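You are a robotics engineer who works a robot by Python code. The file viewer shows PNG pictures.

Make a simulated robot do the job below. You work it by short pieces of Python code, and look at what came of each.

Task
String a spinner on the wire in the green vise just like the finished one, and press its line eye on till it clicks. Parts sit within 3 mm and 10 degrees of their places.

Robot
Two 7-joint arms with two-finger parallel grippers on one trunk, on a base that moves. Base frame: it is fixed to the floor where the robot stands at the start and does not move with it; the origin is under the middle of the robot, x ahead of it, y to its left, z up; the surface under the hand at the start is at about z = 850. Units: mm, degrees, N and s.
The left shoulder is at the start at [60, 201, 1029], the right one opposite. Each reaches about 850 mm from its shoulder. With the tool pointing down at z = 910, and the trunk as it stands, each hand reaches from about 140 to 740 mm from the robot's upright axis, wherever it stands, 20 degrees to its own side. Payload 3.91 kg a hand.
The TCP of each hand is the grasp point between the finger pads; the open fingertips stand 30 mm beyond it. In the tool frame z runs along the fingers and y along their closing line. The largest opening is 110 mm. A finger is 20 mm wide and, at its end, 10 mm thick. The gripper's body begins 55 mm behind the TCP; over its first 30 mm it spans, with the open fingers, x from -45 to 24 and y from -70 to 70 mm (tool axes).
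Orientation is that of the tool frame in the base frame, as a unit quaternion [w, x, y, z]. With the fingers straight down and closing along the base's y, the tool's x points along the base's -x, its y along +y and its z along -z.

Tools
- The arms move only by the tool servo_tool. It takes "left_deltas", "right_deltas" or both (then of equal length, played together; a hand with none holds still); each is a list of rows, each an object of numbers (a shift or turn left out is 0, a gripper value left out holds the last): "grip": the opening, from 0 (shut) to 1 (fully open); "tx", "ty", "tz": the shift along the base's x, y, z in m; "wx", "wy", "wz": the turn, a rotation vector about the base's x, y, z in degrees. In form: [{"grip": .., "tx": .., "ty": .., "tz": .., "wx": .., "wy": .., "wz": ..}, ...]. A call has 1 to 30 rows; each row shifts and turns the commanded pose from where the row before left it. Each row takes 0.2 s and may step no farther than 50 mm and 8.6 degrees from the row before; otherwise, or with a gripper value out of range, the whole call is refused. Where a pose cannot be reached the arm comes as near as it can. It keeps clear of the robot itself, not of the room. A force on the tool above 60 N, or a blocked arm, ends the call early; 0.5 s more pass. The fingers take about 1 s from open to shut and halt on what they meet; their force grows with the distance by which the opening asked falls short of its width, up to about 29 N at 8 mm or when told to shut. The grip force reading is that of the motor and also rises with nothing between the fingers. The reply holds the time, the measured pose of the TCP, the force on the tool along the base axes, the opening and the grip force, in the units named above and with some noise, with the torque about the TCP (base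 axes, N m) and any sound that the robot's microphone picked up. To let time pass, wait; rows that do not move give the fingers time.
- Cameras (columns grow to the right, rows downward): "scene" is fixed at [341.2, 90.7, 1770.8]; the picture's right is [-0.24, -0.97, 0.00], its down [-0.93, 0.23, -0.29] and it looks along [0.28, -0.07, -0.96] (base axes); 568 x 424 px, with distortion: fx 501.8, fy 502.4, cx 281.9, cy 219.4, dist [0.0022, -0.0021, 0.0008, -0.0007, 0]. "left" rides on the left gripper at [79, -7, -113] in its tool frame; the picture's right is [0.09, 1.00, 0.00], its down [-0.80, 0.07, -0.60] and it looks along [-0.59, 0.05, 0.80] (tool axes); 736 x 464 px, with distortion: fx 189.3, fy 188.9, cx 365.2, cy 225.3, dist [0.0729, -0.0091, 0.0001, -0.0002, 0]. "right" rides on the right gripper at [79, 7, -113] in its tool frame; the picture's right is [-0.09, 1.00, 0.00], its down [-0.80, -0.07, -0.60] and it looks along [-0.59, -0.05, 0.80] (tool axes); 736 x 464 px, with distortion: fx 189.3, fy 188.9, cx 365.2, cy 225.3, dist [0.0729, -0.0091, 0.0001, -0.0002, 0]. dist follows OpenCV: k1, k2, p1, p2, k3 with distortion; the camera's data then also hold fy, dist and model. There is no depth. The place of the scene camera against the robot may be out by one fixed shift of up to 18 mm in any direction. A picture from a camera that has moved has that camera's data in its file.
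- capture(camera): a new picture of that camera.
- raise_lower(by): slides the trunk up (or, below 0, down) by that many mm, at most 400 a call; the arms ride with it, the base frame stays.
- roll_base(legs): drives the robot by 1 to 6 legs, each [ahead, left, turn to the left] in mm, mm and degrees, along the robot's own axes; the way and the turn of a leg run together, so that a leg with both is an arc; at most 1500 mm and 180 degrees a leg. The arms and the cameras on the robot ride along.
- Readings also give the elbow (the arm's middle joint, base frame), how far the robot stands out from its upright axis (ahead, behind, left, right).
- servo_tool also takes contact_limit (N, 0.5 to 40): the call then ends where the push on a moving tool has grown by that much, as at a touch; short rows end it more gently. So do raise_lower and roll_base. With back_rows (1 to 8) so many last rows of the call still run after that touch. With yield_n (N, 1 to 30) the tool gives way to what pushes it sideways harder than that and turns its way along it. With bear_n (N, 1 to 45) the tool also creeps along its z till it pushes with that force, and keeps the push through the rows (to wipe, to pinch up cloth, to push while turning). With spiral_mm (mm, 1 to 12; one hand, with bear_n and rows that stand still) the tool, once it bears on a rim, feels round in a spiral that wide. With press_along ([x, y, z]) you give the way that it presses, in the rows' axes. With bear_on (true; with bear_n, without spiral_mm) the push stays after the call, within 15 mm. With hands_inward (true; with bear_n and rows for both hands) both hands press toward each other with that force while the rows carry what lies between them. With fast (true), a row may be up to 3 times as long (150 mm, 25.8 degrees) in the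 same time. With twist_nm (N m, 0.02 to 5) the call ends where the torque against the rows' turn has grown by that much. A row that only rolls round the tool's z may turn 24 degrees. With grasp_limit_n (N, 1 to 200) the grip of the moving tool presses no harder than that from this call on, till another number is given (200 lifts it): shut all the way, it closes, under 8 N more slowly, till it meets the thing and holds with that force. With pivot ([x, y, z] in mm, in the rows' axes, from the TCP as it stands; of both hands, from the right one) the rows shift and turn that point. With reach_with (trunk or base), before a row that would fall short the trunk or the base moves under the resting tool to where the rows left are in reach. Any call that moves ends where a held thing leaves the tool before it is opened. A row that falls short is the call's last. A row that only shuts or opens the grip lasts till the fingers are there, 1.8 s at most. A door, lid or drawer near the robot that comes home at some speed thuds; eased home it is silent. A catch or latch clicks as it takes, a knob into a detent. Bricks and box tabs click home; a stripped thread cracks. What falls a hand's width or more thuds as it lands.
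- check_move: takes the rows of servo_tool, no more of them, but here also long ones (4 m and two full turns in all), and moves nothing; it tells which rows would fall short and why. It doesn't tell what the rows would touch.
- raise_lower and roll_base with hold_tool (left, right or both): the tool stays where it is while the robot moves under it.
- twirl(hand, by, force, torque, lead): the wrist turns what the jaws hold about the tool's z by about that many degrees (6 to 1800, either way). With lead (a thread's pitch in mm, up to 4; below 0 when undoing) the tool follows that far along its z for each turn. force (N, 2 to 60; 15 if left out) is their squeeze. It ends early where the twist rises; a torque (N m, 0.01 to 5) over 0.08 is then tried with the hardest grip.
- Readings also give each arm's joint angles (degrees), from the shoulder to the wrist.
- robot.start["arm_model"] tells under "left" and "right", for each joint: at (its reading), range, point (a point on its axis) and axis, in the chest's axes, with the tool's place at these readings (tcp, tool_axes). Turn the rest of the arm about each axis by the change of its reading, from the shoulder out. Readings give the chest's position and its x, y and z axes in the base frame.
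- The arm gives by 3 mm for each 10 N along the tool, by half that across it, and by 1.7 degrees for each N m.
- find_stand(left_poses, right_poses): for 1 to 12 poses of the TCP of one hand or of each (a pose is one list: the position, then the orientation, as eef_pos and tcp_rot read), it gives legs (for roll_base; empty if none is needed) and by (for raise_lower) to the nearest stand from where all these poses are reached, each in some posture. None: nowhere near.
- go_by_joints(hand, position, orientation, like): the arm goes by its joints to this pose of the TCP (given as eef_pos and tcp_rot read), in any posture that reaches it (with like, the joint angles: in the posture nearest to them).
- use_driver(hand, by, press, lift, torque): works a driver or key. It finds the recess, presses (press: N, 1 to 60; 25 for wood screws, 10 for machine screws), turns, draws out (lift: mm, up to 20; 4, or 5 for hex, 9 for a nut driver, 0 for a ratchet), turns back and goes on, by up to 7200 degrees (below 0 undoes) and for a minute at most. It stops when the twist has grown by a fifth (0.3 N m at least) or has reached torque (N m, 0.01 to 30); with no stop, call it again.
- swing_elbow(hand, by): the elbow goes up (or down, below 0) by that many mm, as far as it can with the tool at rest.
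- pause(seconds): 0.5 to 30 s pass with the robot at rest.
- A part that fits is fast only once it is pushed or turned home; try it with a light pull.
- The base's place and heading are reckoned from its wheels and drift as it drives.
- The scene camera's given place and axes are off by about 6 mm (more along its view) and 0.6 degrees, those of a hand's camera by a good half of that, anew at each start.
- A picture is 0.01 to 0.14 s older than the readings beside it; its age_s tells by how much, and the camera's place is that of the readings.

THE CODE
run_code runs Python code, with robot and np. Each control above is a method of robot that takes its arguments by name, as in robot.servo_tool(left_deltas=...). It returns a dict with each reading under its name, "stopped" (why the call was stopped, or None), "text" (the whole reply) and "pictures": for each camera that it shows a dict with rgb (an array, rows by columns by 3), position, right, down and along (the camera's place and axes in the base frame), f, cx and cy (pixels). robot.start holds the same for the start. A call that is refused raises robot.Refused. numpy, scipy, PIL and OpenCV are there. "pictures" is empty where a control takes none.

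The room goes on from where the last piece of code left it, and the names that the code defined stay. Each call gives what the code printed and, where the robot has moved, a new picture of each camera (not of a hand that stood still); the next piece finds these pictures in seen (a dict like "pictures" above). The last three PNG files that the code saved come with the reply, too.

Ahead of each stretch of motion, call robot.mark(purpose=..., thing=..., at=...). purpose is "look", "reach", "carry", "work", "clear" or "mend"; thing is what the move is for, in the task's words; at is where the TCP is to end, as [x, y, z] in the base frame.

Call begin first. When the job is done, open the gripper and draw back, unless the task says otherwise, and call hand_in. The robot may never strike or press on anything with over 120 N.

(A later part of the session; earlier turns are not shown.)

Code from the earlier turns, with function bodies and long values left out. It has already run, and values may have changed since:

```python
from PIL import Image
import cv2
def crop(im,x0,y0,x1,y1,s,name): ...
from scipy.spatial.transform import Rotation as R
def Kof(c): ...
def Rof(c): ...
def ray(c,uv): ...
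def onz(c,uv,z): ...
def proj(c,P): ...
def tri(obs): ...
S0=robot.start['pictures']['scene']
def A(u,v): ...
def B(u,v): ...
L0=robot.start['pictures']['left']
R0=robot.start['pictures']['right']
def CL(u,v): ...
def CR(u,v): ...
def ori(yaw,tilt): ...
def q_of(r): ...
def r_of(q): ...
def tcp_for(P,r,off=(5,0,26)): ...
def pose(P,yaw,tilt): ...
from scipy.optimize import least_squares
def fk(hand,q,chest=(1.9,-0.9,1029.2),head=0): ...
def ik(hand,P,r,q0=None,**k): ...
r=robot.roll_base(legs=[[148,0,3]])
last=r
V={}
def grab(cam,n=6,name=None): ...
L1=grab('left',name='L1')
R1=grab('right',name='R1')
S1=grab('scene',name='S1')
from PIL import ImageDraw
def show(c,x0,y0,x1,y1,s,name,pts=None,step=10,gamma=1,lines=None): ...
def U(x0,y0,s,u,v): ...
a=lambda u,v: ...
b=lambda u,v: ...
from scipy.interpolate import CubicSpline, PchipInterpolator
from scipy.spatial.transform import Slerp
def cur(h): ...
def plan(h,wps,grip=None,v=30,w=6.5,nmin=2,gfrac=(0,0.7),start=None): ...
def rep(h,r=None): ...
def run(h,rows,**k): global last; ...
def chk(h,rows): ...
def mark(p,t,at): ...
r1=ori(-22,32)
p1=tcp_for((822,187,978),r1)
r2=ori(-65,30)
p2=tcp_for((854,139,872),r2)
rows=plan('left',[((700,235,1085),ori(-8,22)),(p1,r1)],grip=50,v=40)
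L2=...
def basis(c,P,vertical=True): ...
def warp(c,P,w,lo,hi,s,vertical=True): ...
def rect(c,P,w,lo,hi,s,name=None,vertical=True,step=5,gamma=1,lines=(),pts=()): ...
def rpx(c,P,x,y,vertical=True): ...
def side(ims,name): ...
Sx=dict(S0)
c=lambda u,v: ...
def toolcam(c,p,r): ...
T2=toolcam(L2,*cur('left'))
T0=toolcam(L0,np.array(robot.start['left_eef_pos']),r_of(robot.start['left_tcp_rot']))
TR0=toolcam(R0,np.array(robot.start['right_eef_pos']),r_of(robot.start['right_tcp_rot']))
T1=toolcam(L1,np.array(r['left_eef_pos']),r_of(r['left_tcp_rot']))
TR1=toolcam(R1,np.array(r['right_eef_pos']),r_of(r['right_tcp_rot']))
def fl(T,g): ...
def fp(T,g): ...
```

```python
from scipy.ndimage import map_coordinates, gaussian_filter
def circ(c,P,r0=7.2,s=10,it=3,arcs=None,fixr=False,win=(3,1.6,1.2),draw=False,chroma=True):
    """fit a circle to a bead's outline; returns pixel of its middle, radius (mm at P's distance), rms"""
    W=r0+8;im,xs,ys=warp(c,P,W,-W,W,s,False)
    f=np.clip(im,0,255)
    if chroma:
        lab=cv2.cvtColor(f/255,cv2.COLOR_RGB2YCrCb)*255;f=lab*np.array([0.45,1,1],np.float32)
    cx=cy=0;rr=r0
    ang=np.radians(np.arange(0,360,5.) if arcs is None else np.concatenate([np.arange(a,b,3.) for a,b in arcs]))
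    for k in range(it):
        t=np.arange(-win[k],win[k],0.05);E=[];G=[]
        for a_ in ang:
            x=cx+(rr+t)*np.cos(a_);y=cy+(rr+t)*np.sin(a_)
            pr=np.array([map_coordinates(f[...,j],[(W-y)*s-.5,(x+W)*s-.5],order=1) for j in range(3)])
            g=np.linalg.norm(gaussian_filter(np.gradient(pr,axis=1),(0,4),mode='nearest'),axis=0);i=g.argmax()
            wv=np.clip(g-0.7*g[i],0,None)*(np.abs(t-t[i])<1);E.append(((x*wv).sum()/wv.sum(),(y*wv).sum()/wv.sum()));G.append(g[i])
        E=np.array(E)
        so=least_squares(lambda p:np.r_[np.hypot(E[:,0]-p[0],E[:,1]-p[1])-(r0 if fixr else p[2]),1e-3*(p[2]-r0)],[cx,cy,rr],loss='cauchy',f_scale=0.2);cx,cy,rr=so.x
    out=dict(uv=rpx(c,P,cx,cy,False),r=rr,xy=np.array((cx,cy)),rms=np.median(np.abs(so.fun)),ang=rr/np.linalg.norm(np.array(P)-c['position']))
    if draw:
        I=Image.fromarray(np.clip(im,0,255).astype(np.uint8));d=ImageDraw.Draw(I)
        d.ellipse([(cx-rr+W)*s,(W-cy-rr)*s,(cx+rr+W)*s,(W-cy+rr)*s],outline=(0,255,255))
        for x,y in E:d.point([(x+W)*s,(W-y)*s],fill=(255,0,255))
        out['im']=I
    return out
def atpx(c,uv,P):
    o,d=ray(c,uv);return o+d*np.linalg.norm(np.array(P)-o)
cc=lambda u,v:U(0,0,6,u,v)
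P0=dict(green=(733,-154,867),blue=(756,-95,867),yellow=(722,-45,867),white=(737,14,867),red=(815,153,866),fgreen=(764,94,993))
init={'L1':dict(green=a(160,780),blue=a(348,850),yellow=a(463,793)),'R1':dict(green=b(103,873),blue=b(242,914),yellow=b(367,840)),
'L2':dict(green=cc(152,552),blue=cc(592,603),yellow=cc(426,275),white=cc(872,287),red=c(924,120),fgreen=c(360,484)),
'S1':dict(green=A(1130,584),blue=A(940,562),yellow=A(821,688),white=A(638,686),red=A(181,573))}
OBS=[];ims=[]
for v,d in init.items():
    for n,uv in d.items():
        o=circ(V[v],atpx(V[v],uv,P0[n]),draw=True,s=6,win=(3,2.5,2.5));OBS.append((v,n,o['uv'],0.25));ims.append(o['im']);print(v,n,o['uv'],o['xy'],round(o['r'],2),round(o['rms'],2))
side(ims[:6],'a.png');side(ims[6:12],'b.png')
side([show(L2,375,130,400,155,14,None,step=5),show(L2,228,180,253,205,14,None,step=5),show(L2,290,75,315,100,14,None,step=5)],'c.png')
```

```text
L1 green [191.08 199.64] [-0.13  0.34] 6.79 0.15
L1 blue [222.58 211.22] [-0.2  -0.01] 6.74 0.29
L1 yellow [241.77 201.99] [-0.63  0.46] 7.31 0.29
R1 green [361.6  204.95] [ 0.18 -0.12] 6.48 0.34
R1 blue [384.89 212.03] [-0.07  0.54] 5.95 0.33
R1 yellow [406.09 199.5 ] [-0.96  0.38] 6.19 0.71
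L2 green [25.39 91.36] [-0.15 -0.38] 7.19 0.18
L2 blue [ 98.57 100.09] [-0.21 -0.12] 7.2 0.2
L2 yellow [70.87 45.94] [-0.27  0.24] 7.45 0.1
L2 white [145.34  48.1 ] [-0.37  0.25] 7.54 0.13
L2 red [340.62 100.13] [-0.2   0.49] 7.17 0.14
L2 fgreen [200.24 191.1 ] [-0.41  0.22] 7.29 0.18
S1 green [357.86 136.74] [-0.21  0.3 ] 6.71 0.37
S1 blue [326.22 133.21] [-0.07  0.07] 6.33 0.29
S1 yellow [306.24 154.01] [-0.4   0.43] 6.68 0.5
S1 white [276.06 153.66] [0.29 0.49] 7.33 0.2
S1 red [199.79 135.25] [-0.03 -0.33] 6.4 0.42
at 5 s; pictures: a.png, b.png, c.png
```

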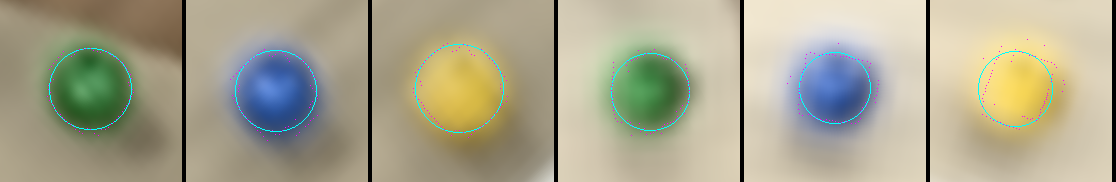

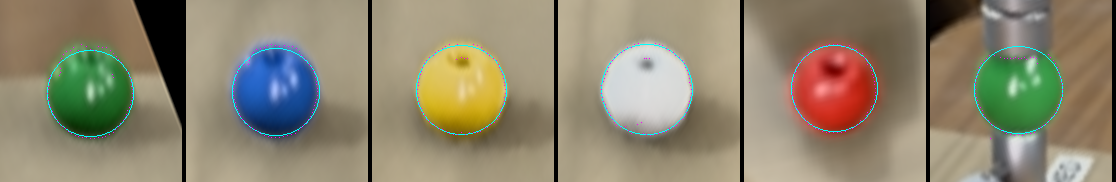

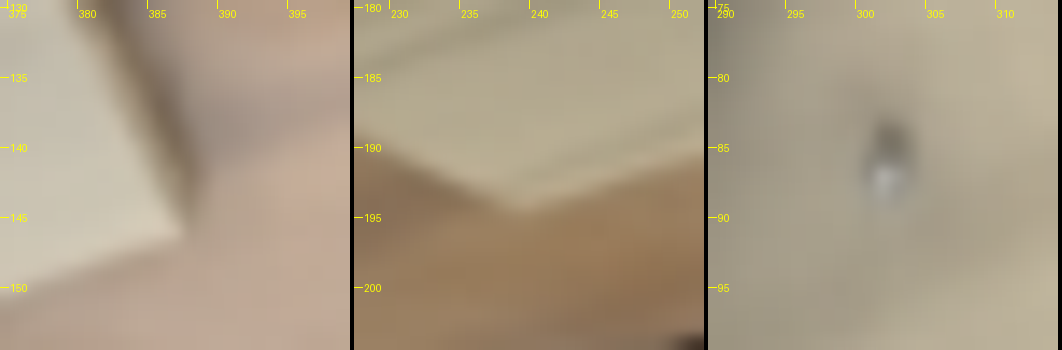

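```python
V['L0']=dict(L0,cam='left');V['R0']=dict(R0,cam='right')
def orth(M): u,s,vt=np.linalg.svd(M);return u@vt
MT={'left':(np.array([79,-6.7,-112.7]),orth(np.array([[0.0885,0.9961,0.0],[-0.8008,0.0711,-0.5947],[-0.5924,0.0526,0.8039]]).T)),
    'right':(np.array([79,6.7,-112.7]),orth(np.array([[-0.0875,0.9962,0.0],[-0.8008,-0.0703,-0.5947],[-0.5924,-0.052,0.8039]]).T))}
def tcp_of(c):
    t,M=MT[c['cam']];Rt=Rof(c)@M.T;return c['position']-Rt@t,R.from_matrix(Rt)
def corr(c,x):
    t=dict(c);M=Rof(c);t['position']=c['position']+M@x[:3];M=M@R.from_rotvec(np.radians(x[3:6])).as_matrix()
    t['right'],t['down'],t['along']=M.T
    if len(x)>6: t['f']=c['f']*(1+x[6]/100);t['fy']=c['fy']*(1+x[6]/100)
    return t
def TC(h):
    t=dict(V['L1' if h=='left' else 'R1']);t['position']=MT[h][0];t['right'],t['down'],t['along']=MT[h][1].T;return t
FO=[('left',110,1,-1,(294.5,181.4),.3),('left',110,-1,-1,(297.5,203.3),.6),('left',110,1,1,(433.0,192.8),.3),('left',110,-1,1,(426.3,212.8),.5),
('left',50.1,1,-1,(333.9,184.5),.3),('left',50.1,1,1,(396.8,190.3),.3),('left',50.1,-1,1,(392.5,211.2),.7),
('right',110,1,-1,(290.8,192.0),.3),('right',110,-1,-1,(298.0,212.8),.5),('right',110,1,1,(434.4,181.0),.3),('right',110,-1,1,(431.2,202.6),.5)]
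OBS+=[('L1','wbase',a(447,317),.4),('R1','wbase',b(616,328),.4),('S1','wbase',B(413,385),.4),('L1','wtip',a(64,432),.5),('R1','wtip',b(868,425),.5),('S1','wtip',B(442,207),.5),
('L1','c3',a(72,704),.5),('R1','c3',b(42,811),.5),('S1','c3',A(1218,650),.5),('L1','c4',a(955,682),.5),('R1','c4',b(908,637),.5),('S1','c4',A(312,1028),.5),
('L2','c1',(387.7,146.5),.4),('S1','c1',A(47,402),.5),('L2','c2',(239.5,194.7),.5),('S1','c2',A(905,68),.5),
('L2','stop',c(934,389),.3),('S1','stop',A(175,377),.3),('L2','btop',c(600,461),.4),('S1','btop',A(647,211),.3),('L2','pint',c(737,370),.4),('S1','pint',A(399,361),.4),('L2','pinb',c(749,300),.4),('S1','pinb',A(408,408),.4),('R1','pinb',b(567,1077),.5),('L1','red',a(963,1015),.4),
('L1','v3',a(205,78),.6),('R1','v3',b(414,148),.6),('S1','v3',B(708,525),.6),('L0','v3',CL(190,187),.6),('R0','v3',CR(552,240),.6),
('L1','v4',a(614,90),.6),('R1','v4',b(815,42),.6),('S1','v4',B(288,708),.6),('L0','v4',CL(585,165),.6),('R0','v4',CR(965,140),.6),
('L0','c4',CL(938,650),.6),('R0','c3',CR(160,812),.6),('R0','yellow',CR(527,832),.4)]
ZP={'c1':'board','c2':'board','c3':'board','c4':'board','pinb':'board','green':'bead','blue':'bead','yellow':'bead','white':'bead','red':'bead'}
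def fproj(c,P):
    q=(np.atleast_2d(P)-c['position'])@np.array([c['right'],c['down'],c['along']]).T;x=q[:,0]/q[:,2];y=q[:,1]/q[:,2];k1,k2,pa,pb,_=c['dist'];r2=x*x+y*y;f=1+k1*r2+k2*r2*r2
    return np.c_[c['f']*(x*f+2*pa*x*y+pb*(r2+2*x*x))+c['cx'],c['fy']*(y*f+pa*(r2+2*y*y)+2*pb*x*y)+c['cy']]
CAL={k:np.zeros(7) for k in('left','right','scene')};DV={};PT={}
def ba(verbose=True,sv=(0.7,0.12),sf=0.4):
    global PT,FG
    cnt={}
    for o in OBS: cnt[o[1]]=cnt.get(o[1],0)+1
    ob=[o for o in OBS if cnt[o[1]]>1]
    vs=sorted({o[0] for o in ob});ps=sorted({o[1] for o in ob});cams=['left','right','scene']
    X0=np.r_[np.zeros(21),np.zeros(6*len(vs)),np.ravel([tri([(corr(V[v],CAL[V[v]['cam']]),np.array(uv)) for v,n,uv,s in ob if n==p])[0] for p in ps]),10,30,0,858,866]
    byv={v:([ps.index(o[1]) for o in ob if o[0]==v],np.array([o[2] for o in ob if o[0]==v]),np.array([o[3] for o in ob if o[0]==v])) for v in vs}
    def un(X): return dict(zip(cams,X[:21].reshape(3,7))),dict(zip(vs,X[21:21+6*len(vs)].reshape(-1,6))),X[21+6*len(vs):-5].reshape(-1,3),X[-5:]
    def f(X,det=False):
        cal,dv,P,g=un(X);res=[];D={}
        for v in vs:
            i,uv,s=byv[v];e=fproj(corr(corr(V[v],dv[v]),cal[V[v]['cam']]),P[i])-uv;res.append((e/s[:,None]).ravel());D[v]={ps[j]:np.round(x,1).tolist() for j,x in zip(i,e)}
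            k=0.01 if V[v]['cam']=='scene' else (4 if v in('L0','R0') else 1);res.append(dv[v]/np.repeat(sv,3)/k)
        tc={h:corr(TC(h),cal[h]) for h in cams[:2]};D['f']=[]
        for h,gap,sx,sy,uv,s in FO: e=fproj(tc[h],np.array([sx*g[0],sy*(gap+g[2])/2,g[1]]))[0]-uv;res.append(e/s);D['f'].append(np.round(e,1).tolist())
        for h in cams: res.append(cal[h]/(np.array([12,12,14,.6,.6,.6,sf]) if h=='scene' else np.array([2.5,2.5,5,.35,.35,.35,sf])))
        res.append([(g[0]-10)/.4,(g[1]-30)/.4,g[2]/.7]);res.append([(P[i][2]-g[3 if ZP[p]=='board' else 4])/.3 for i,p in enumerate(ps) if p in ZP])
        return D if det else np.concatenate(res)
    so=least_squares(f,X0,loss='soft_l1',f_scale=2.5);cal,dv,P,FG=un(so.x);CAL.update(cal);DV.update(dv);PT=dict(zip(ps,P))
    sd=un(np.sqrt(np.diag(np.linalg.inv(so.jac.T@so.jac))))
    print('cost',so.cost,len(so.fun)-len(X0),'g',FG)
    for h in cams: print(h,cal[h],'+-',sd[0][h])
    if verbose:
        D=f(so.x,True)
        for v in vs: print(v,dv[v],D[v] if verbose>1 else {k:e for k,e in D[v].items() if max(map(abs,e))>0.6})
        print(D['f'])
        for p,s in zip(ps,sd[2]): print(p,PT[p],s)
def C(v): return corr(corr(V[v],DV.get(v,np.zeros(6))),CAL[V[v]['cam']])
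ba(2)
```

```text
cost 19.328253947565887 89 g [  9.69  29.95   0.47 857.54 865.39]
left [-0.61  1.48  3.58  0.02  0.34  0.06  0.28] +- [0.47 0.6  1.03 0.18 0.15 0.11 0.35]
right [ 0.99  0.21  8.92 -0.29  0.52 -0.06  0.03] +- [0.73 0.63 0.97 0.2  0.23 0.13 0.36]
scene [-9.    4.13 -7.16  0.21 -0.4   0.15 -0.08] +- [3.52 3.92 4.72 0.25 0.21 0.14 0.39]
L0 [ 0.14  0.11 -0.92 -0.12 -0.2   0.25] {'v3': [-0.2, -0.1], 'v4': [0.4, -0.2], 'c4': [-0.2, 0.3]}
L1 [-0.02 -0.12  0.13  0.02  0.05  0.03] {'green': [-0.1, 0.1], 'blue': [0.1, -0.1], 'yellow': [0.1, -0.2], 'wbase': [0.0, -0.0], 'wtip': [-0.0, -0.1], 'c3': [-0.0, -0.4], 'c4': [-0.5, 0.4], 'red': [0.2, 0.2], 'v3': [0.0, 0.1], 'v4': [-0.6, 0.2]}
L2 [-0.16 -0.24 -0.02  0.02 -0.04  0.  ] {'green': [-0.0, 0.0], 'blue': [-0.0, 0.1], 'yellow': [0.1, -0.1], 'white': [0.0, 0.0], 'red': [-0.1, -0.0], 'c1': [-0.2, -0.1], 'c2': [0.1, -0.2], 'stop': [0.0, 0.0], 'btop': [0.0, 0.1], 'pint': [0.1, 0.1], 'pinb': [0.1, 0.1]}
R0 [-0.85 -0.69 -1.93 -0.06 -0.02 -0.15] {'v3': [-0.0, -0.1], 'v4': [-0.1, -0.4], 'c3': [-0.1, -0.1], 'yellow': [0.0, 0.3]}
R1 [ 0.17  0.42 -0.02 -0.05  0.05  0.01] {'green': [0.1, 0.1], 'blue': [0.1, -0.1], 'yellow': [-0.2, 0.3], 'wbase': [0.0, -0.0], 'wtip': [0.0, 0.2], 'c3': [0.2, -0.2], 'c4': [0.2, -0.1], 'pinb': [-0.2, -0.2], 'v3': [-0.0, -0.1], 'v4': [-0.1, -0.3]}
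S1 [-0.  0. -0.  0. -0.  0.] {'green': [-0.0, 0.0], 'blue': [0.1, 0.0], 'yellow': [0.1, -0.0], 'white': [0.0, 0.0], 'red': [-0.1, -0.0], 'wbase': [0.1, -0.0], 'wtip': [0.0, 0.2], 'c3': [-0.1, -0.5], 'c4': [-0.2, 0.2], 'c1': [-0.5, -0.3], 'c2': [0.1, -0.1], 'stop': [0.0, 0.0], 'btop': [0.0, 0.0], 'pint': [0.2, 0.2], 'pinb': [0.0, 0.2], 'v3': [-0.2, -0.1], 'v4': [-0.6, -0.5]}
[[0.1, -0.0], [0.3, -0.2], [0.2, 0.0], [0.0, 0.1], [-0.2, 0.4], [-0.2, -0.2], [-0.1, -0.8], [0.0, -0.0], [0.3, 0.0], [-0.0, -0.2], [-0.2, 0.5]]
blue [760.43 -89.82 865.35] [1.31 1.18 1.57]
btop [903.6  -24.82 882.81] [1.81 1.32 1.89]
c1 [898.69 190.02 857.54] [2.06 0.96 1.9 ]
c2 [ 953.66 -131.42  857.57] [2.27 1.9  1.89]
c3 [ 711.31 -172.53  857.55] [1.49 1.59 1.89]
c4 [654.49 148.6  857.49] [1.29 0.97 1.89]
green [ 737.5  -148.84  865.29] [1.35 1.33 1.61]
pinb [864.53  69.72 857.56] [1.73 1.07 1.88]
pint [865.85  69.49 886.14] [1.8  1.21 1.91]
red [818.69 156.97 865.36] [1.43 0.73 1.58]
stop [866.21 142.35 907.23] [1.82 0.92 1.73]
v3 [503.77 -50.36 864.22] [1.11 1.1  2.1 ]
v4 [487.6   54.97 861.22] [1.1 1.  2.2]
wbase [547.11   9.25 887.16] [1.03 0.92 1.84]
white [741.94  18.4  865.4 ] [1.16 0.93 1.54]
wtip [ 546.83    9.26 1027.67] [0.8  0.78 1.21]
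yellow [726.48 -39.46 865.57] [1.18 1.03 1.53]
at 5 s; pictures: none, as the robot has not moved
```

```python
print('fin green',tri([(C('L2'),(200.24,191.1)),(C('S1'),A(348,483))]))
print('blade tip',tri([(C('L2'),c(600,180)),(C('S1'),A(272,597))]))
FIN=tri([(C('L2'),(200.24,191.1)),(C('S1'),A(348,483))])[0];BT=tri([(C('L2'),c(600,180)),(C('S1'),A(272,597))])[0]
CLV=tri([(C('R1'),b(436,1108)),(C('S1'),A(640,345))])[0];CB=tri([(C('R1'),b(352,1052)),(C('S1'),A(735,398))])[0];print('clevis',CLV,CB,tri([(C('R1'),b(416,1040)),(C('S1'),A(640,428))]))
def col(x,y,z0,z1,r): return [(x,y,z,r) for z in np.arange(z0,z1+1,4)]
def seg(p,q,r): return [tuple(p+(q-p)*t)+(r,) for t in np.linspace(0.15,0.85,6)]
OB={'fin':col(FIN[0],FIN[1],860,915,16)+col(FIN[0],FIN[1],915,1020,9),'finbase':[(FIN[0]+24*np.cos(t),FIN[1]+24*np.sin(t),862,7) for t in np.arange(0,6.3,.4)],'finblade':seg(FIN-[0,0,14],BT,12),'wire':col(547,9.3,887,1028,2),'vise':col(547,9.3,865,875,18),
'clevis':col(CLV[0],CLV[1],860,CLV[2],6)+seg(CLV,CB,11),'skirt':col(866,142,870,897,15),'brass':col(903.6,-24.8,865,877,8),'eye':col(774,-143.5,863,877,6),'pin':col(865,69.6,860,886,1)}
for n in('red','white','yellow','blue','green'): OB[n]=[tuple(PT[n])+(7.3,)]
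def boxes(h,g):
    cy=-7 if h=='left' else 7
    return {'tip+':((-10,10),(g/2,g/2+10),(0,30)),'tip-':((-10,10),(-g/2-10,-g/2),(0,30)),'f+':((-13,13),(g/2,g/2+20),(-55,5)),'f-':((-13,13),(-g/2-20,-g/2),(-55,5)),'body':((-45,24),(-70,70),(-115,-55)),'box':((-80,-30),(-28,28),(-135,-85)),'wrist':((-50,50),(-50,50),(-260,-110)),'cam':((40,112),(cy-20,cy+20),(-150,-100))}
def clear(h,rows,g,skip=(),start=None,top=4):
    p,r_=cur(h) if start is None else start;best={}
    for i,row in enumerate(rows):
      for sub in range(3):
        p=p+1000/3*np.array([row.get(k,0) for k in('tx','ty','tz')]);r_=R.from_rotvec([row.get(k,0)/3 for k in('wx','wy','wz')],degrees=True)*r_
        for bn,bx in boxes(h,g).items():
            lo,hi=np.array(bx).T
            cs=np.array([[x,y,z] for x in bx[0] for y in bx[1] for z in bx[2]]);d=(r_.apply(cs)+p)[:,2].min()-FG[3]
            if d<best.get('board',(1e9,))[0]: best['board']=(round(d,1),bn,i)
            for on,o in OB.items():
                if on in skip: continue
                o=np.array(o);q=r_.inv().apply(o[:,:3]-p);d=(np.linalg.norm(np.maximum(np.maximum(lo-q,q-hi),0),axis=1)-o[:,3]).min()
                if d<best.get(on,(1e9,))[0]: best[on]=(round(d,1),bn,i)
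    s=sorted(best.items(),key=lambda x:x[1][0])[:top];print([(k,float(v[0]),v[1],v[2]) for k,v in s]);return s[0][1][0]
def cur(h):
    return tcp_of(dict(robot.capture(camera=h)['pictures'][h],cam=h))
rS=ori(-65,30);pS=tcp_for((866.2,142.4,875),rS,(0,0,22));pre=pS+np.array([-4,9,38])
clear('left',plan('left',[(pre,rS),(pS,rS)]),50)
rows=plan('left',[(pre,rS)],v=25);d=clear('left',rows,50)
if chk('left',rows) and d>5:
    mark('reach','skirt',pS);run('left',rows);print(pre,cur('left')[0])
    L3=grab('left',name='L3');rect(C('L3'),(866.2,142.4,880),45,-40,50,9,'a.png',lines=[[(866.2,142.4,857.5),(866.2,142.4,907.2)]])
```

```text
fin green (array([767.71,  96.63, 994.77]), [array([-1.29, -1.11]), array([-0.22, -0.44])])
blade tip (array([766.21, 127.  , 939.19]), [array([-0.97, -1.58]), array([-0.17, -0.5 ])])
clevis [840.18  -6.66 905.5 ] [833.12 -37.75 872.36] (array([836.76,  -5.44, 860.32]), [array([ 0.06, -0.11]), array([ 0.05, -0.17])])
[('board', 5.5, 'tip+', 9), ('skirt', 9.3, 'tip-', 8), ('red', 15.1, 'f-', 9), ('finblade', 17.1, 'body', 9)]
[('skirt', 13.0, 'tip-', 8), ('fin', 26.6, 'body', 5), ('finblade', 31.3, 'f-', 4), ('red', 33.1, 'tip-', 8)]
every row is in reach
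left t 6.8 p [857.3 160.1 931.6] yaw -65.14 tilt 30.22 roll -0.37 F [0.4, 0.1, -0.9] gap 50.1 gf 0.0 q [  5.  67.  24.  34. -15.  70. -64.] chest [150.1, 3.7, 1028.5] stop None
    ["left joints allow a turn about the tool's z of: [110.0, -250.0]"]
[857.55 161.37 932.05] [857.34 159.77 931.93]
at 7 s; pictures: scene, left, a.png
```

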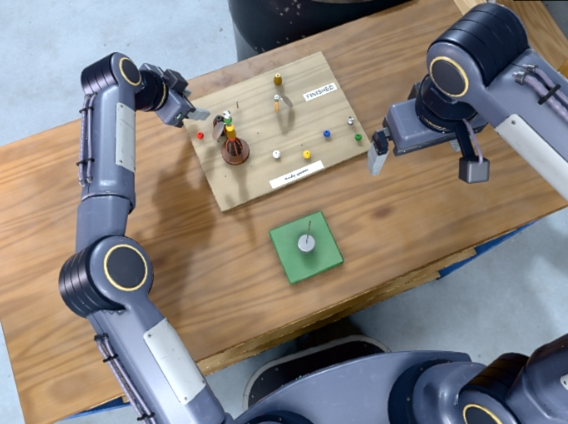

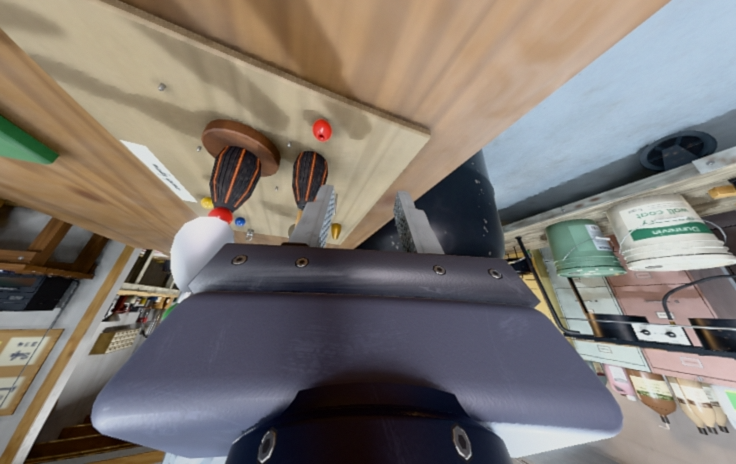

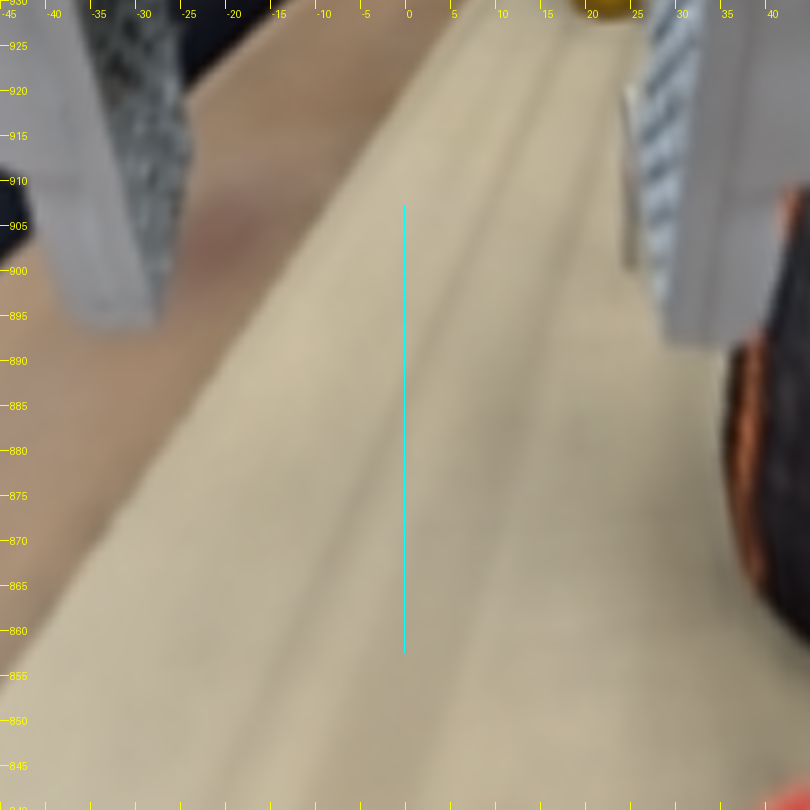

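```python
print(last['text'])
S3=grab('scene',name='S3')
side([show(S1,175,80,275,180,7,None),show(S3,175,80,275,180,7,None)],'a.png')
show(L3,150,70,440,270,5,'b.png',step=20)
crop(S3['rgb'],170,40,390,220,6,'c.png')
```

```text
time_s: 6.8
left_eef_pos: [857.3, 160.1, 931.6]
left_tcp_rot: [0.218, 0.519, 0.814, -0.143]
left_ft_force: [0.4, 0.1, -0.9]
left_moment: [-0.01, 0.04, -0.01]
left_finger_gap: 50.1
left_gripper_force: 0.0
left_joint angles: [5.3, 67.4, 23.6, 33.9, -14.7, 69.5, -64.1]
left_elbow: [505.5, 294.3, 1141.1]
right_eef_pos: [568.8, -139.5, 1170.1]
right_tcp_rot: [-0.001, -0.024, 1.0, 0.0]
right_ft_force: [-0.2, -0.1, 0.1]
right_moment: [0.02, 0.02, 0.02]
right_finger_gap: 110.1
right_gripper_force: 0.0
right_joint angles: [-14.0, 12.5, 12.2, 80.7, -20.7, 95.8, 25.6]
right_elbow: [295.8, -288.0, 1344.9]
left joints allow a turn about the tool's z of: [110.0, -250.0]
trunk travel left (down, up): [-473.0, 117.0]
robot x, y, heading: [147.4, 7.2, 3.0]
stands out: [766.0, 287.0, 347.0, 374.0]
chest position: [150.1, 3.7, 1028.5]
chest axes: [[0.9988, 0.0497, -0.0025], [-0.0497, 0.9988, 0.0], [0.0025, 0.0001, 1.0]]
at 7 s; pictures: a.png, b.png, c.png
```

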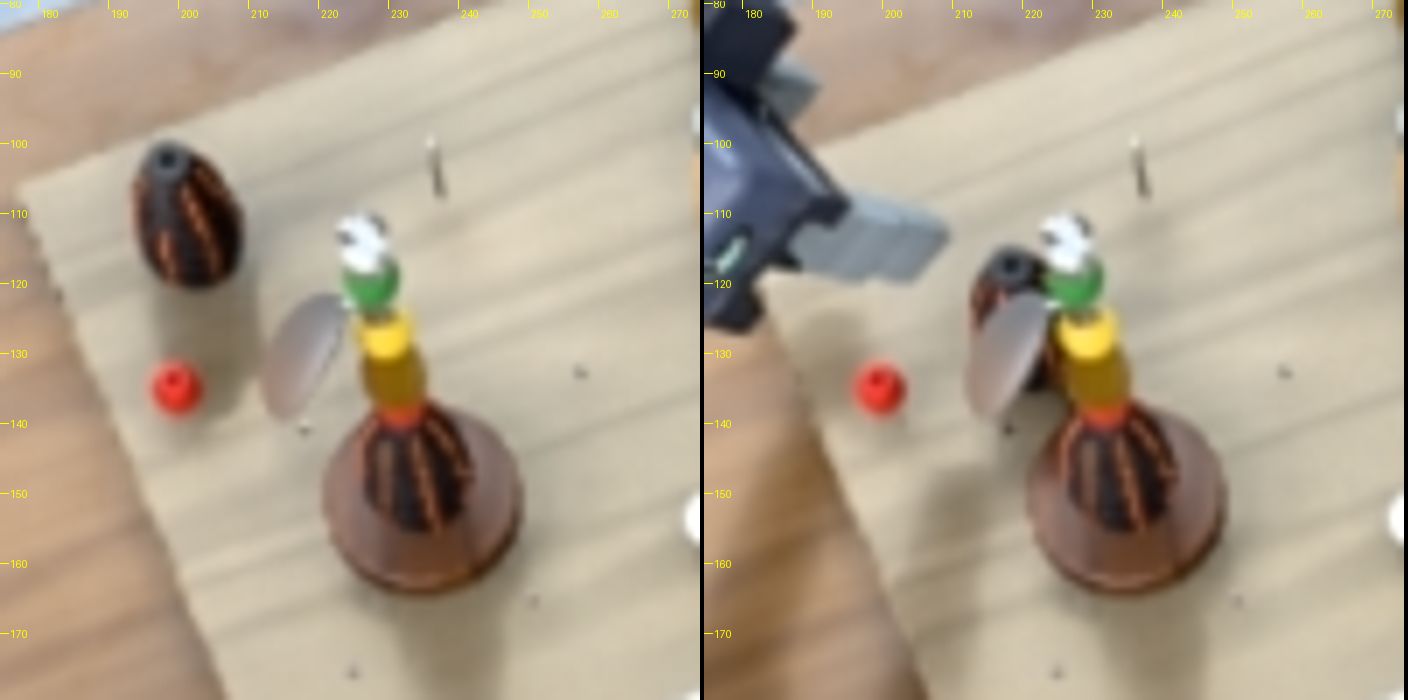

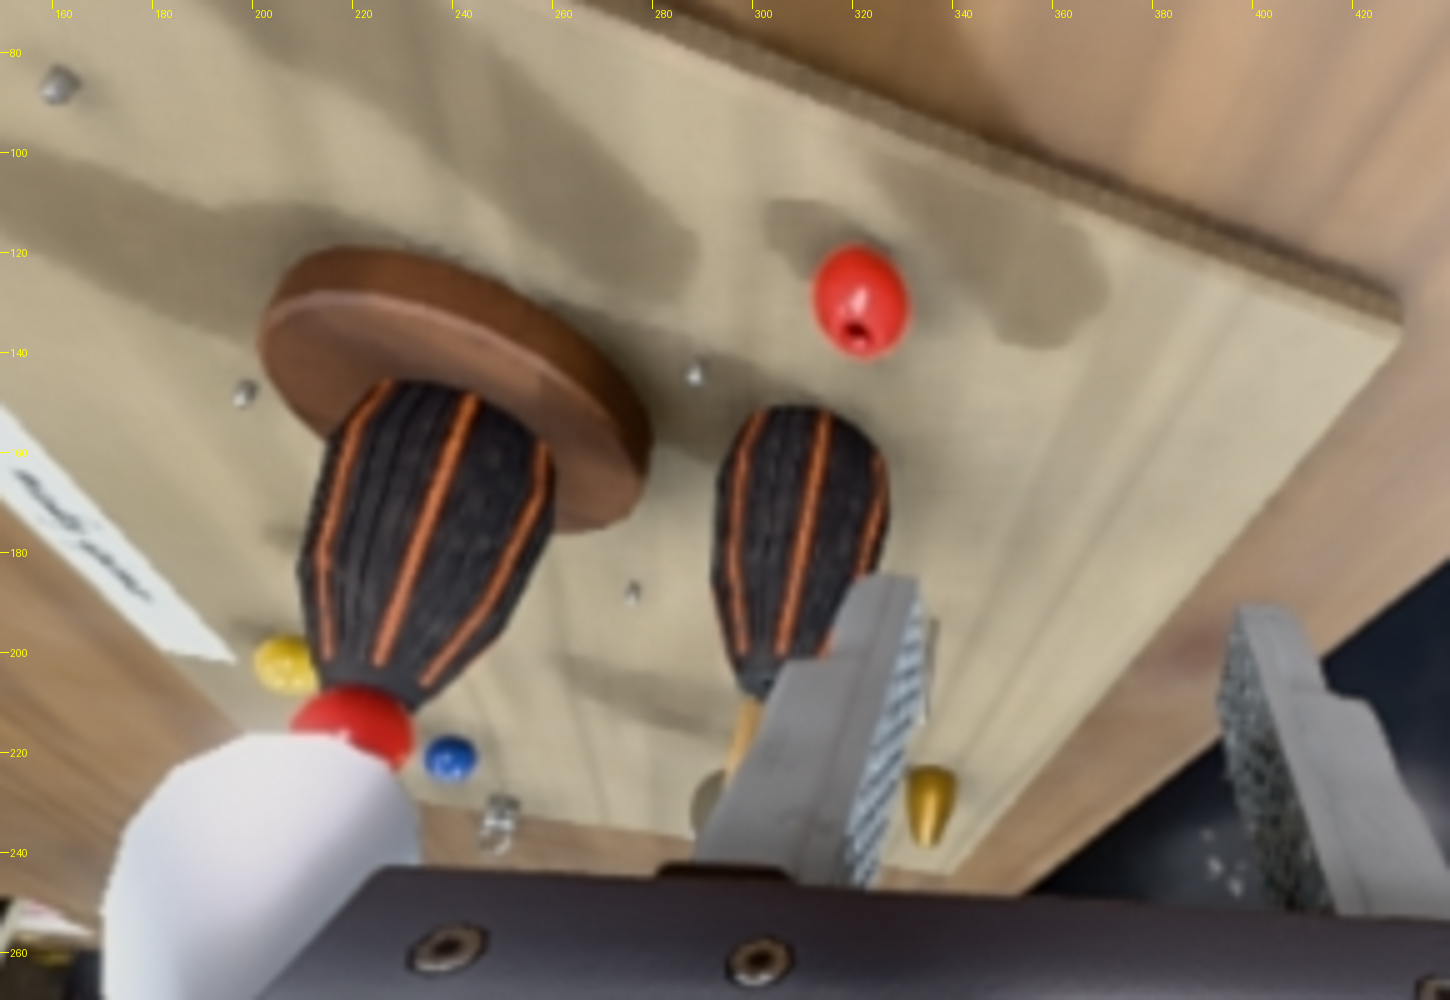

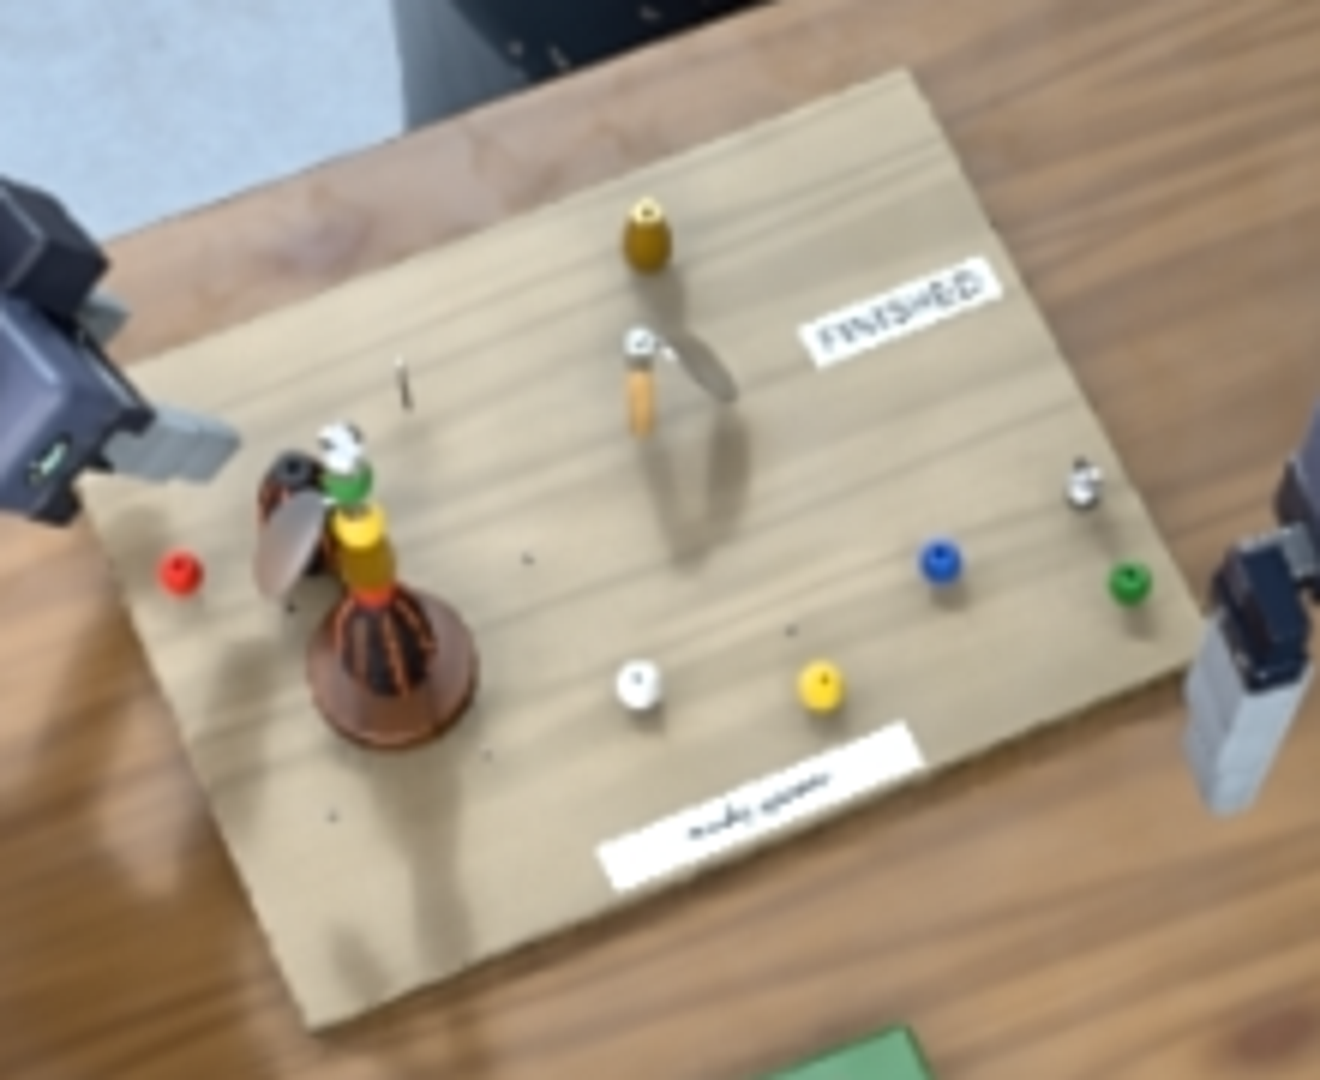

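```python
d3=lambda u,v:U(150,70,5,u,v)
o=circ(C('L3'),PT['red'],draw=True);print(o['xy'],o['r']);OBS.append(('L3','red',o['uv'],.2))
o2=circ(C('L3'),PT['blue'],draw=True);print(o2['xy'],o2['r']);OBS.append(('L3','blue',o2['uv'],.25))
s7=lambda u,v:U(175,80,7,u,v)
OBS+=[('L3','c1',d3(1403,331),.4),('L3','c2',d3(950,874),.6),('L3','btop',d3(926,843),.4),('L3','pint',d3(924,722),.5),('L3','pinb',d3(935,620),.5),
('L3','n1',d3(695,376),.4),('L2','n1',(302.2,87.2),.4),('S1','n1',s7(303,427),.4),
('L3','n2',d3(54,90),.5),('S1','n2',s7(353,671),.4),('R1','n2',b(786,815),.4),('L1','n2',a(897,829),.4),
('L3','n3',d3(242,399),.4),('S1','n3',s7(533,600),.4),('L2','n3',cc(1088,38),.5),
('L3','n4',d3(631,598),.4),('S1','n4',s7(579,371),.4),('R1','n4',b(537,970),.4),
('L2','n5',cc(727,455),.4),('S1','n5',A(790,629),.4),('R1','n5',b(368,886),.4),
('L3','v2',(57.5,156),.8),('L1','v2',a(712,490),.6),('R1','v2',b(748,466),.6),('S1','v2',B(115,290),.6)]
ba(1)
SK=onz(C('S1'),s7(1011-704,266),PT['stop'][2]);print(SK)
side([rect(C('L3'),(SK[0],SK[1],880),25,-35,40,11,lines=[[(SK[0],SK[1],FG[3]),SK]]),rect(C('L2'),(PT['stop'][0],PT['stop'][1],880),25,-35,40,11,lines=[[(PT['stop'][0],PT['stop'][1],FG[3]),PT['stop']]])],'a.png')
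```

```text
[-0.06  1.87] 7.015804727413463
[1.67 0.75] 6.844819273160378
cost 554.1694715678897 125 g [  9.74  29.87   0.9  857.14 865.37]
left [-0.68  1.99  2.29  0.14  0.34  0.15  0.51] +- [0.43 0.51 0.98 0.15 0.14 0.1  0.34]
right [ 1.29  0.32  8.21 -0.28  0.42 -0.09  0.11] +- [0.65 0.6  0.96 0.19 0.21 0.12 0.36]
scene [-6.51  3.79 -7.43  0.16 -0.5   0.24 -0.09] +- [3.45 3.66 4.59 0.23 0.21 0.13 0.39]
L0 [-0.03  0.16 -1.   -0.13 -0.25  0.22] {}
L1 [-0.41 -0.04  0.22 -0.02 -0.01  0.06] {'v2': [-0.8, 2.5]}
L2 [-0.8   0.12  0.16 -0.   -0.11  0.04] {}
L3 [ 0.47 -0.33 -1.09  0.08  0.08 -0.  ] {'c2': [0.7, 0.2], 'v2': [-0.9, -100.2]}
R0 [-0.92 -0.88 -1.92 -0.01 -0.03 -0.15] {}
R1 [ 0.09  0.05  0.11 -0.02  0.03  0.  ] {'v2': [-28.0, 7.4]}
S1 [-0.  0. -0.  0. -0.  0.] {'c1': [-1.0, -0.2], 'v2': [10.4, -7.3]}
[[0.3, 0.1], [0.4, -0.0], [0.1, -0.1], [-0.0, -0.0], [-0.3, 0.4], [-0.1, -0.3], [-0.0, -0.8], [-0.0, -0.0], [0.3, 0.0], [0.0, -0.2], [-0.2, 0.6]]
blue [759.15 -90.48 865.35] [0.89 1.   1.01]
btop [902.01 -25.55 883.37] [1.14 1.18 1.24]
c1 [898.84 190.14 857.01] [1.15 0.84 1.23]
c2 [ 952.38 -132.43  857.18] [1.53 1.66 1.24]
c3 [ 710.45 -173.48  857.17] [1.19 1.33 1.23]
c4 [654.13 147.86 857.09] [0.99 0.92 1.24]
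green [ 736.18 -149.58  865.33] [0.96 1.11 1.03]
n1 [799.25 123.68 862.24] [0.81 0.82 1.12]
n2 [722.2  125.7  861.33] [0.86 0.8  1.08]
n3 [731.64  72.03 862.21] [0.77 0.84 1.09]
n4 [797.27  42.24 861.94] [0.88 1.02 1.16]
n5 [750.03 -36.96 862.16] [0.85 1.07 1.16]
pinb [864.34  68.45 857.25] [1.   0.98 1.21]
pint [864.72  68.85 887.04] [1.03 1.05 1.18]
red [818.77 156.11 865.12] [0.79 0.69 0.98]
stop [865.89 141.43 907.45] [1.36 0.88 1.42]
v2 [619.33  42.29 798.6 ] [2.36 1.86 4.63]
v3 [502.96 -51.03 864.36] [0.98 1.01 1.8 ]
v4 [486.97  54.33 861.06] [0.96 0.95 1.89]
wbase [546.43   8.54 887.23] [0.88 0.84 1.55]
white [740.92  17.49 865.41] [0.77 0.84 1.  ]
wtip [ 546.13    8.51 1028.19] [0.73 0.73 1.08]
yellow [725.3  -40.29 865.64] [0.82 0.89 0.99]
[824.03 110.99 907.45]
at 7 s; pictures: a.png
```

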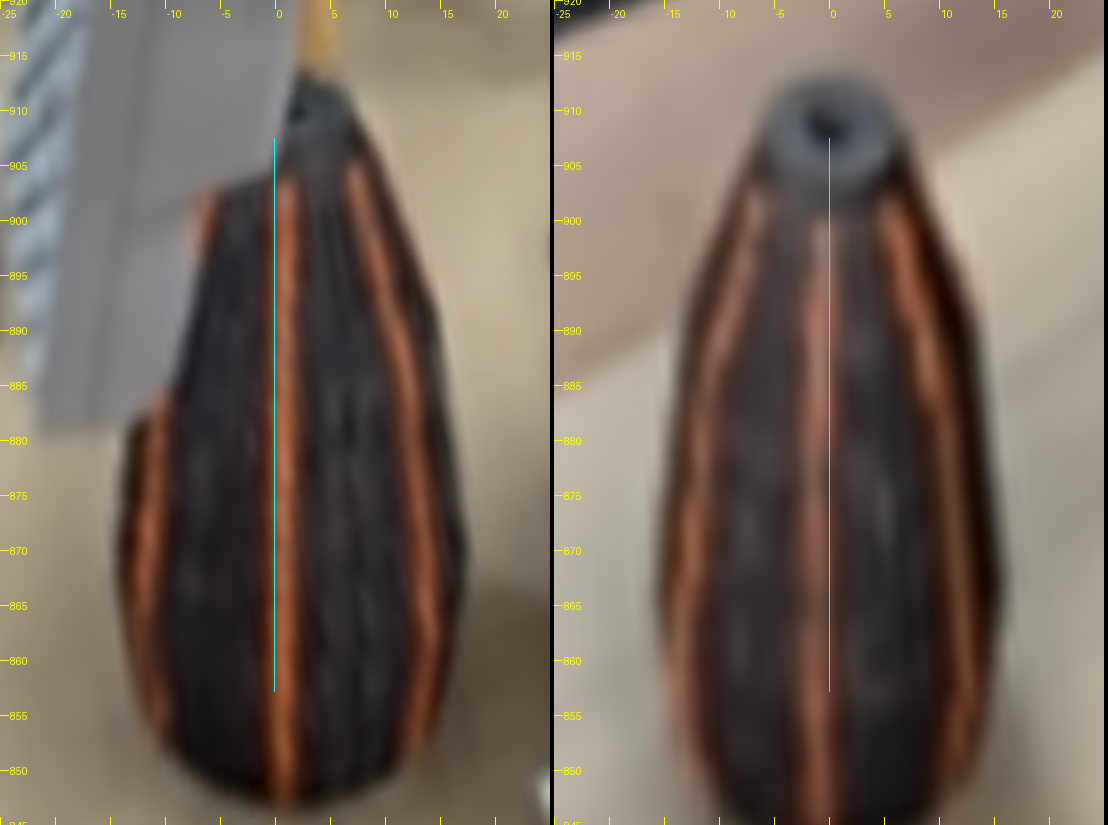

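```python
OBS=[o for o in OBS if o[1]!='v2']
OBS+=[('L3','stop2',rpx(C('L3'),(SK[0],SK[1],880),1.6,28.7),.5),('S1','stop2',s7(1011-704,266),.3),('S1','fgreen',A(348,480),.5)]
ba(0,sv=(1.0,0.15));SK=PT['stop2'];FIN=PT['fgreen'];print(SK,FIN)
ring=lambda x,y,z,r:[(x+r*np.cos(t),y+r*np.sin(t),z) for t in np.linspace(0,2*np.pi,40)]
side([rect(C(v),(FIN[0],FIN[1],865),45,-45,40,6,lines=[ring(FIN[0],FIN[1],865.5,28)]) for v in('L2','L3')],'a.png')
OB['fin']=col(FIN[0],FIN[1],870,905,16)+col(FIN[0],FIN[1],915,1020,9)
OB['finbase']=[(FIN[0]+27*np.cos(t),FIN[1]+27*np.sin(t),865,1) for t in np.arange(0,6.3,.05)]
OB['skirt']=[(x,y,z,0.2) for z,rr in((858,13),(870,15.5),(892,12.5),(907,6)) for x,y,_ in ring(SK[0],SK[1],z,rr)]
OB['nails']=[tuple(PT['n%d'%i])+(1.5,) for i in range(1,6)]
for yaw in(-80,-90,-100):
  for t in(40,45,50):
    rr=ori(yaw,t);p=tcp_for((SK[0],SK[1],870),rr,(3,0,25));q,e=ik('left',p,rr,last['left_joint angles'],chest=last['chest position'],head=2.85)
    print(yaw,t,np.round(q),round(e,1),end=' ');clear('left',[dict(tz=.03)]*2,40,start=(p,rr),top=5);chk('left',plan('left',[(p,rr)]))
```

```text
cost 34.411323211993995 122 g [  9.72  29.9    0.69 857.49 865.35]
left [-1.06  1.4   3.21 -0.04  0.48  0.14  0.18] +- [0.47 0.52 0.98 0.15 0.16 0.1  0.31]
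right [ 1.2   0.36  8.58 -0.25  0.44 -0.06  0.06] +- [0.72 0.63 0.96 0.21 0.23 0.13 0.36]
scene [-8.81  3.36 -6.94  0.16 -0.4   0.24 -0.06] +- [3.49 3.52 4.56 0.22 0.21 0.14 0.38]
[822.94 111.42 908.96] [768.08  95.71 995.29]
-80 40 [ 12.  69.  32.  45. -11.  65. -80.] 0.0 [('finblade', -0.6, 'body', 0), ('fin', 2.3, 'f-', 0), ('skirt', 4.7, 'tip-', 0), ('finbase', 5.8, 'tip-', 0), ('board', 14.2, 'tip-', 0)]
every row is in reach
-80 45 [ 15.  70.  35.  45.  -9.  64. -83.] 0.0 [('finblade', 1.7, 'f-', 1), ('fin', 3.2, 'f-', 0), ('skirt', 4.6, 'tip-', 0), ('finbase', 5.6, 'tip-', 0), ('board', 14.0, 'tip+', 0)]
every row is in reach
-80 50 [ 18.  72.  38.  46.  -6.  64. -86.] 0.0 [('finblade', 1.7, 'f-', 1), ('fin', 4.3, 'f-', 0), ('skirt', 4.6, 'tip+', 0), ('finbase', 5.5, 'tip-', 0), ('board', 13.9, 'tip+', 0)]
every row is in reach
-90 40 [  9.  75.  32.  31. -11.  78. -89.] 0.0 [('finblade', 4.1, 'f-', 1), ('skirt', 4.7, 'tip-', 0), ('fin', 6.4, 'f-', 0), ('finbase', 6.6, 'tip-', 0), ('nails', 12.3, 'tip-', 0)]
every row is in reach
-90 45 [ 11.  76.  34.  30.  -9.  79. -91.] 0.0 [('finblade', 4.1, 'f-', 1), ('skirt', 4.6, 'tip-', 0), ('finbase', 6.3, 'tip-', 0), ('fin', 8.0, 'f-', 0), ('nails', 12.7, 'tip-', 0)]
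every row is in reach
-90 50 [ 13.  78.  37.  29.  -6.  80. -94.] 0.0 [('finblade', 4.3, 'f-', 1), ('skirt', 4.6, 'tip+', 0), ('finbase', 6.0, 'tip-', 0), ('fin', 9.1, 'tip-', 0), ('nails', 13.0, 'tip-', 0)]
every row is in reach
-100 40 [   1.   87.   29.    2.  -10.   99. -100.] 1.2 [('skirt', 4.8, 'tip-', 0), ('finblade', 5.6, 'f-', 1), ('fin', 8.4, 'tip-', 0), ('finbase', 9.1, 'tip-', 0), ('nails', 9.6, 'tip-', 0)]
every row is in reach
-100 45 [   3.   88.   32.    2.   -8.  100. -101.] 3.9 [('skirt', 4.6, 'tip-', 0), ('finblade', 5.6, 'f-', 1), ('finbase', 8.5, 'tip-', 0), ('fin', 8.6, 'tip-', 0), ('nails', 9.9, 'tip-', 0)]
every row is in reach
-100 50 [   4.   89.   34.    2.   -6.  100. -101.] 6.7 [('skirt', 4.5, 'tip+', 0), ('finblade', 6.0, 'f-', 1), ('finbase', 8.0, 'tip-', 0), ('fin', 8.9, 'tip-', 0), ('nails', 10.3, 'tip-', 0)]
left hand would fall short: row 8 (row 8: joint 4 at its end (1 is at the shoulder); short by 4.0 mm and 3.0 degrees; no clear posture reaches the last pose from here; it does with the base 100.0 mm ahead and 0.0 to the left; it does with the tool turned by [19.0, -17.0, 16.0] degrees about the base axes; with reach_with the robot looks for a place from which the rows are in reach)
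at 7 s; pictures: scene, a.png
```

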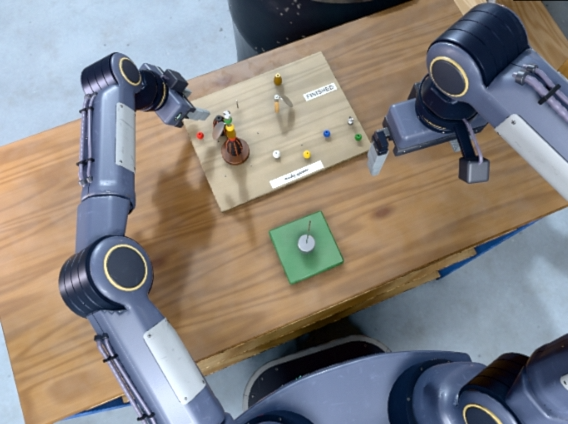

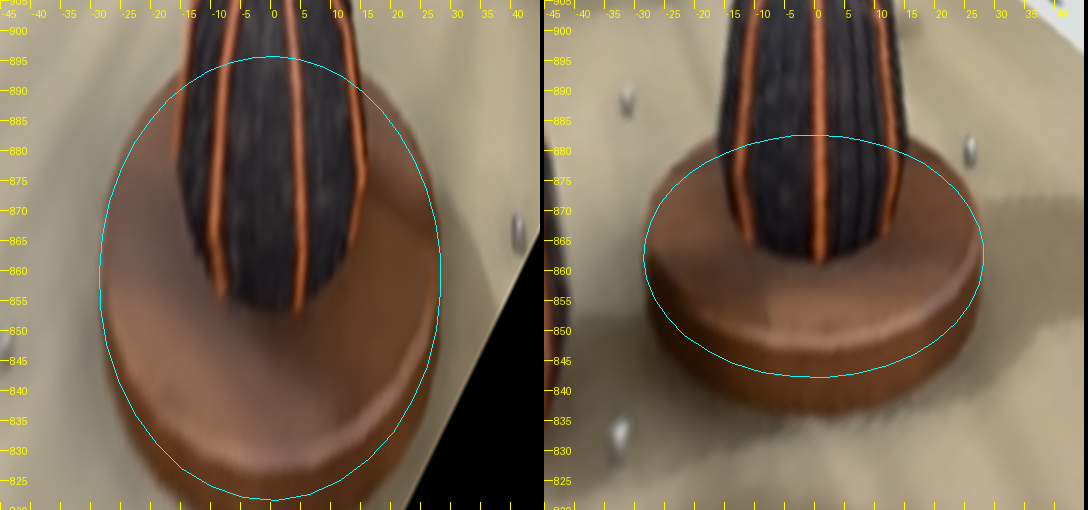

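```python
OB['finbase']=[(FIN[0]+27*np.cos(t),FIN[1]+27*np.sin(t),z,.5) for t in np.arange(0,6.3,.05) for z in(864,869)]
rS=ori(-94,45);pS=tcp_for((SK[0],SK[1],869.3),rS,(4,0,25));pre=pS+np.array([3,33,30])
clear('left',plan('left',[(pS,rS)],start=(pre,rS)),38,start=(pre,rS))
rows=plan('left',[(pre,rS)],v=20,grip=38);d=clear('left',rows,42)
if chk('left',rows) and d>3:
    mark('reach','skirt',pS);run('left',rows);print(pre,cur('left')[0])
    L4=grab('left',name='L4');rect(C('L4'),(SK[0],SK[1],880),65,-50,70,7,'a.png',lines=[[(SK[0],SK[1],857.5),SK]])
```

```text
[('finbase', 0.2, 'tip-', 3), ('skirt', 3.2, 'tip-', 3), ('board', 4.0, 'tip+', 3), ('nails', 4.6, 'tip-', 2)]
[('skirt', 9.6, 'tip-', 2), ('red', 23.6, 'tip-', 5), ('finblade', 26.3, 'f-', 5), ('fin', 29.7, 'tip-', 6)]
every row is in reach
left t 8.7 p [828.2 159.9 919.2] yaw -93.89 tilt 44.86 roll -0.06 F [-1.1, -1.1, 0.4] gap 37.8 gf 0.0 q [  8.  80.  34.  13.  -8.  94. -96.] chest [150.1, 3.7, 1028.5] stop None
    ["left joints allow a turn about the tool's z of: [70.0, -270.0]"]
[826.97 159.23 919.81] [826.02 159.84 919.65]
at 9 s; pictures: scene, left, a.png
```

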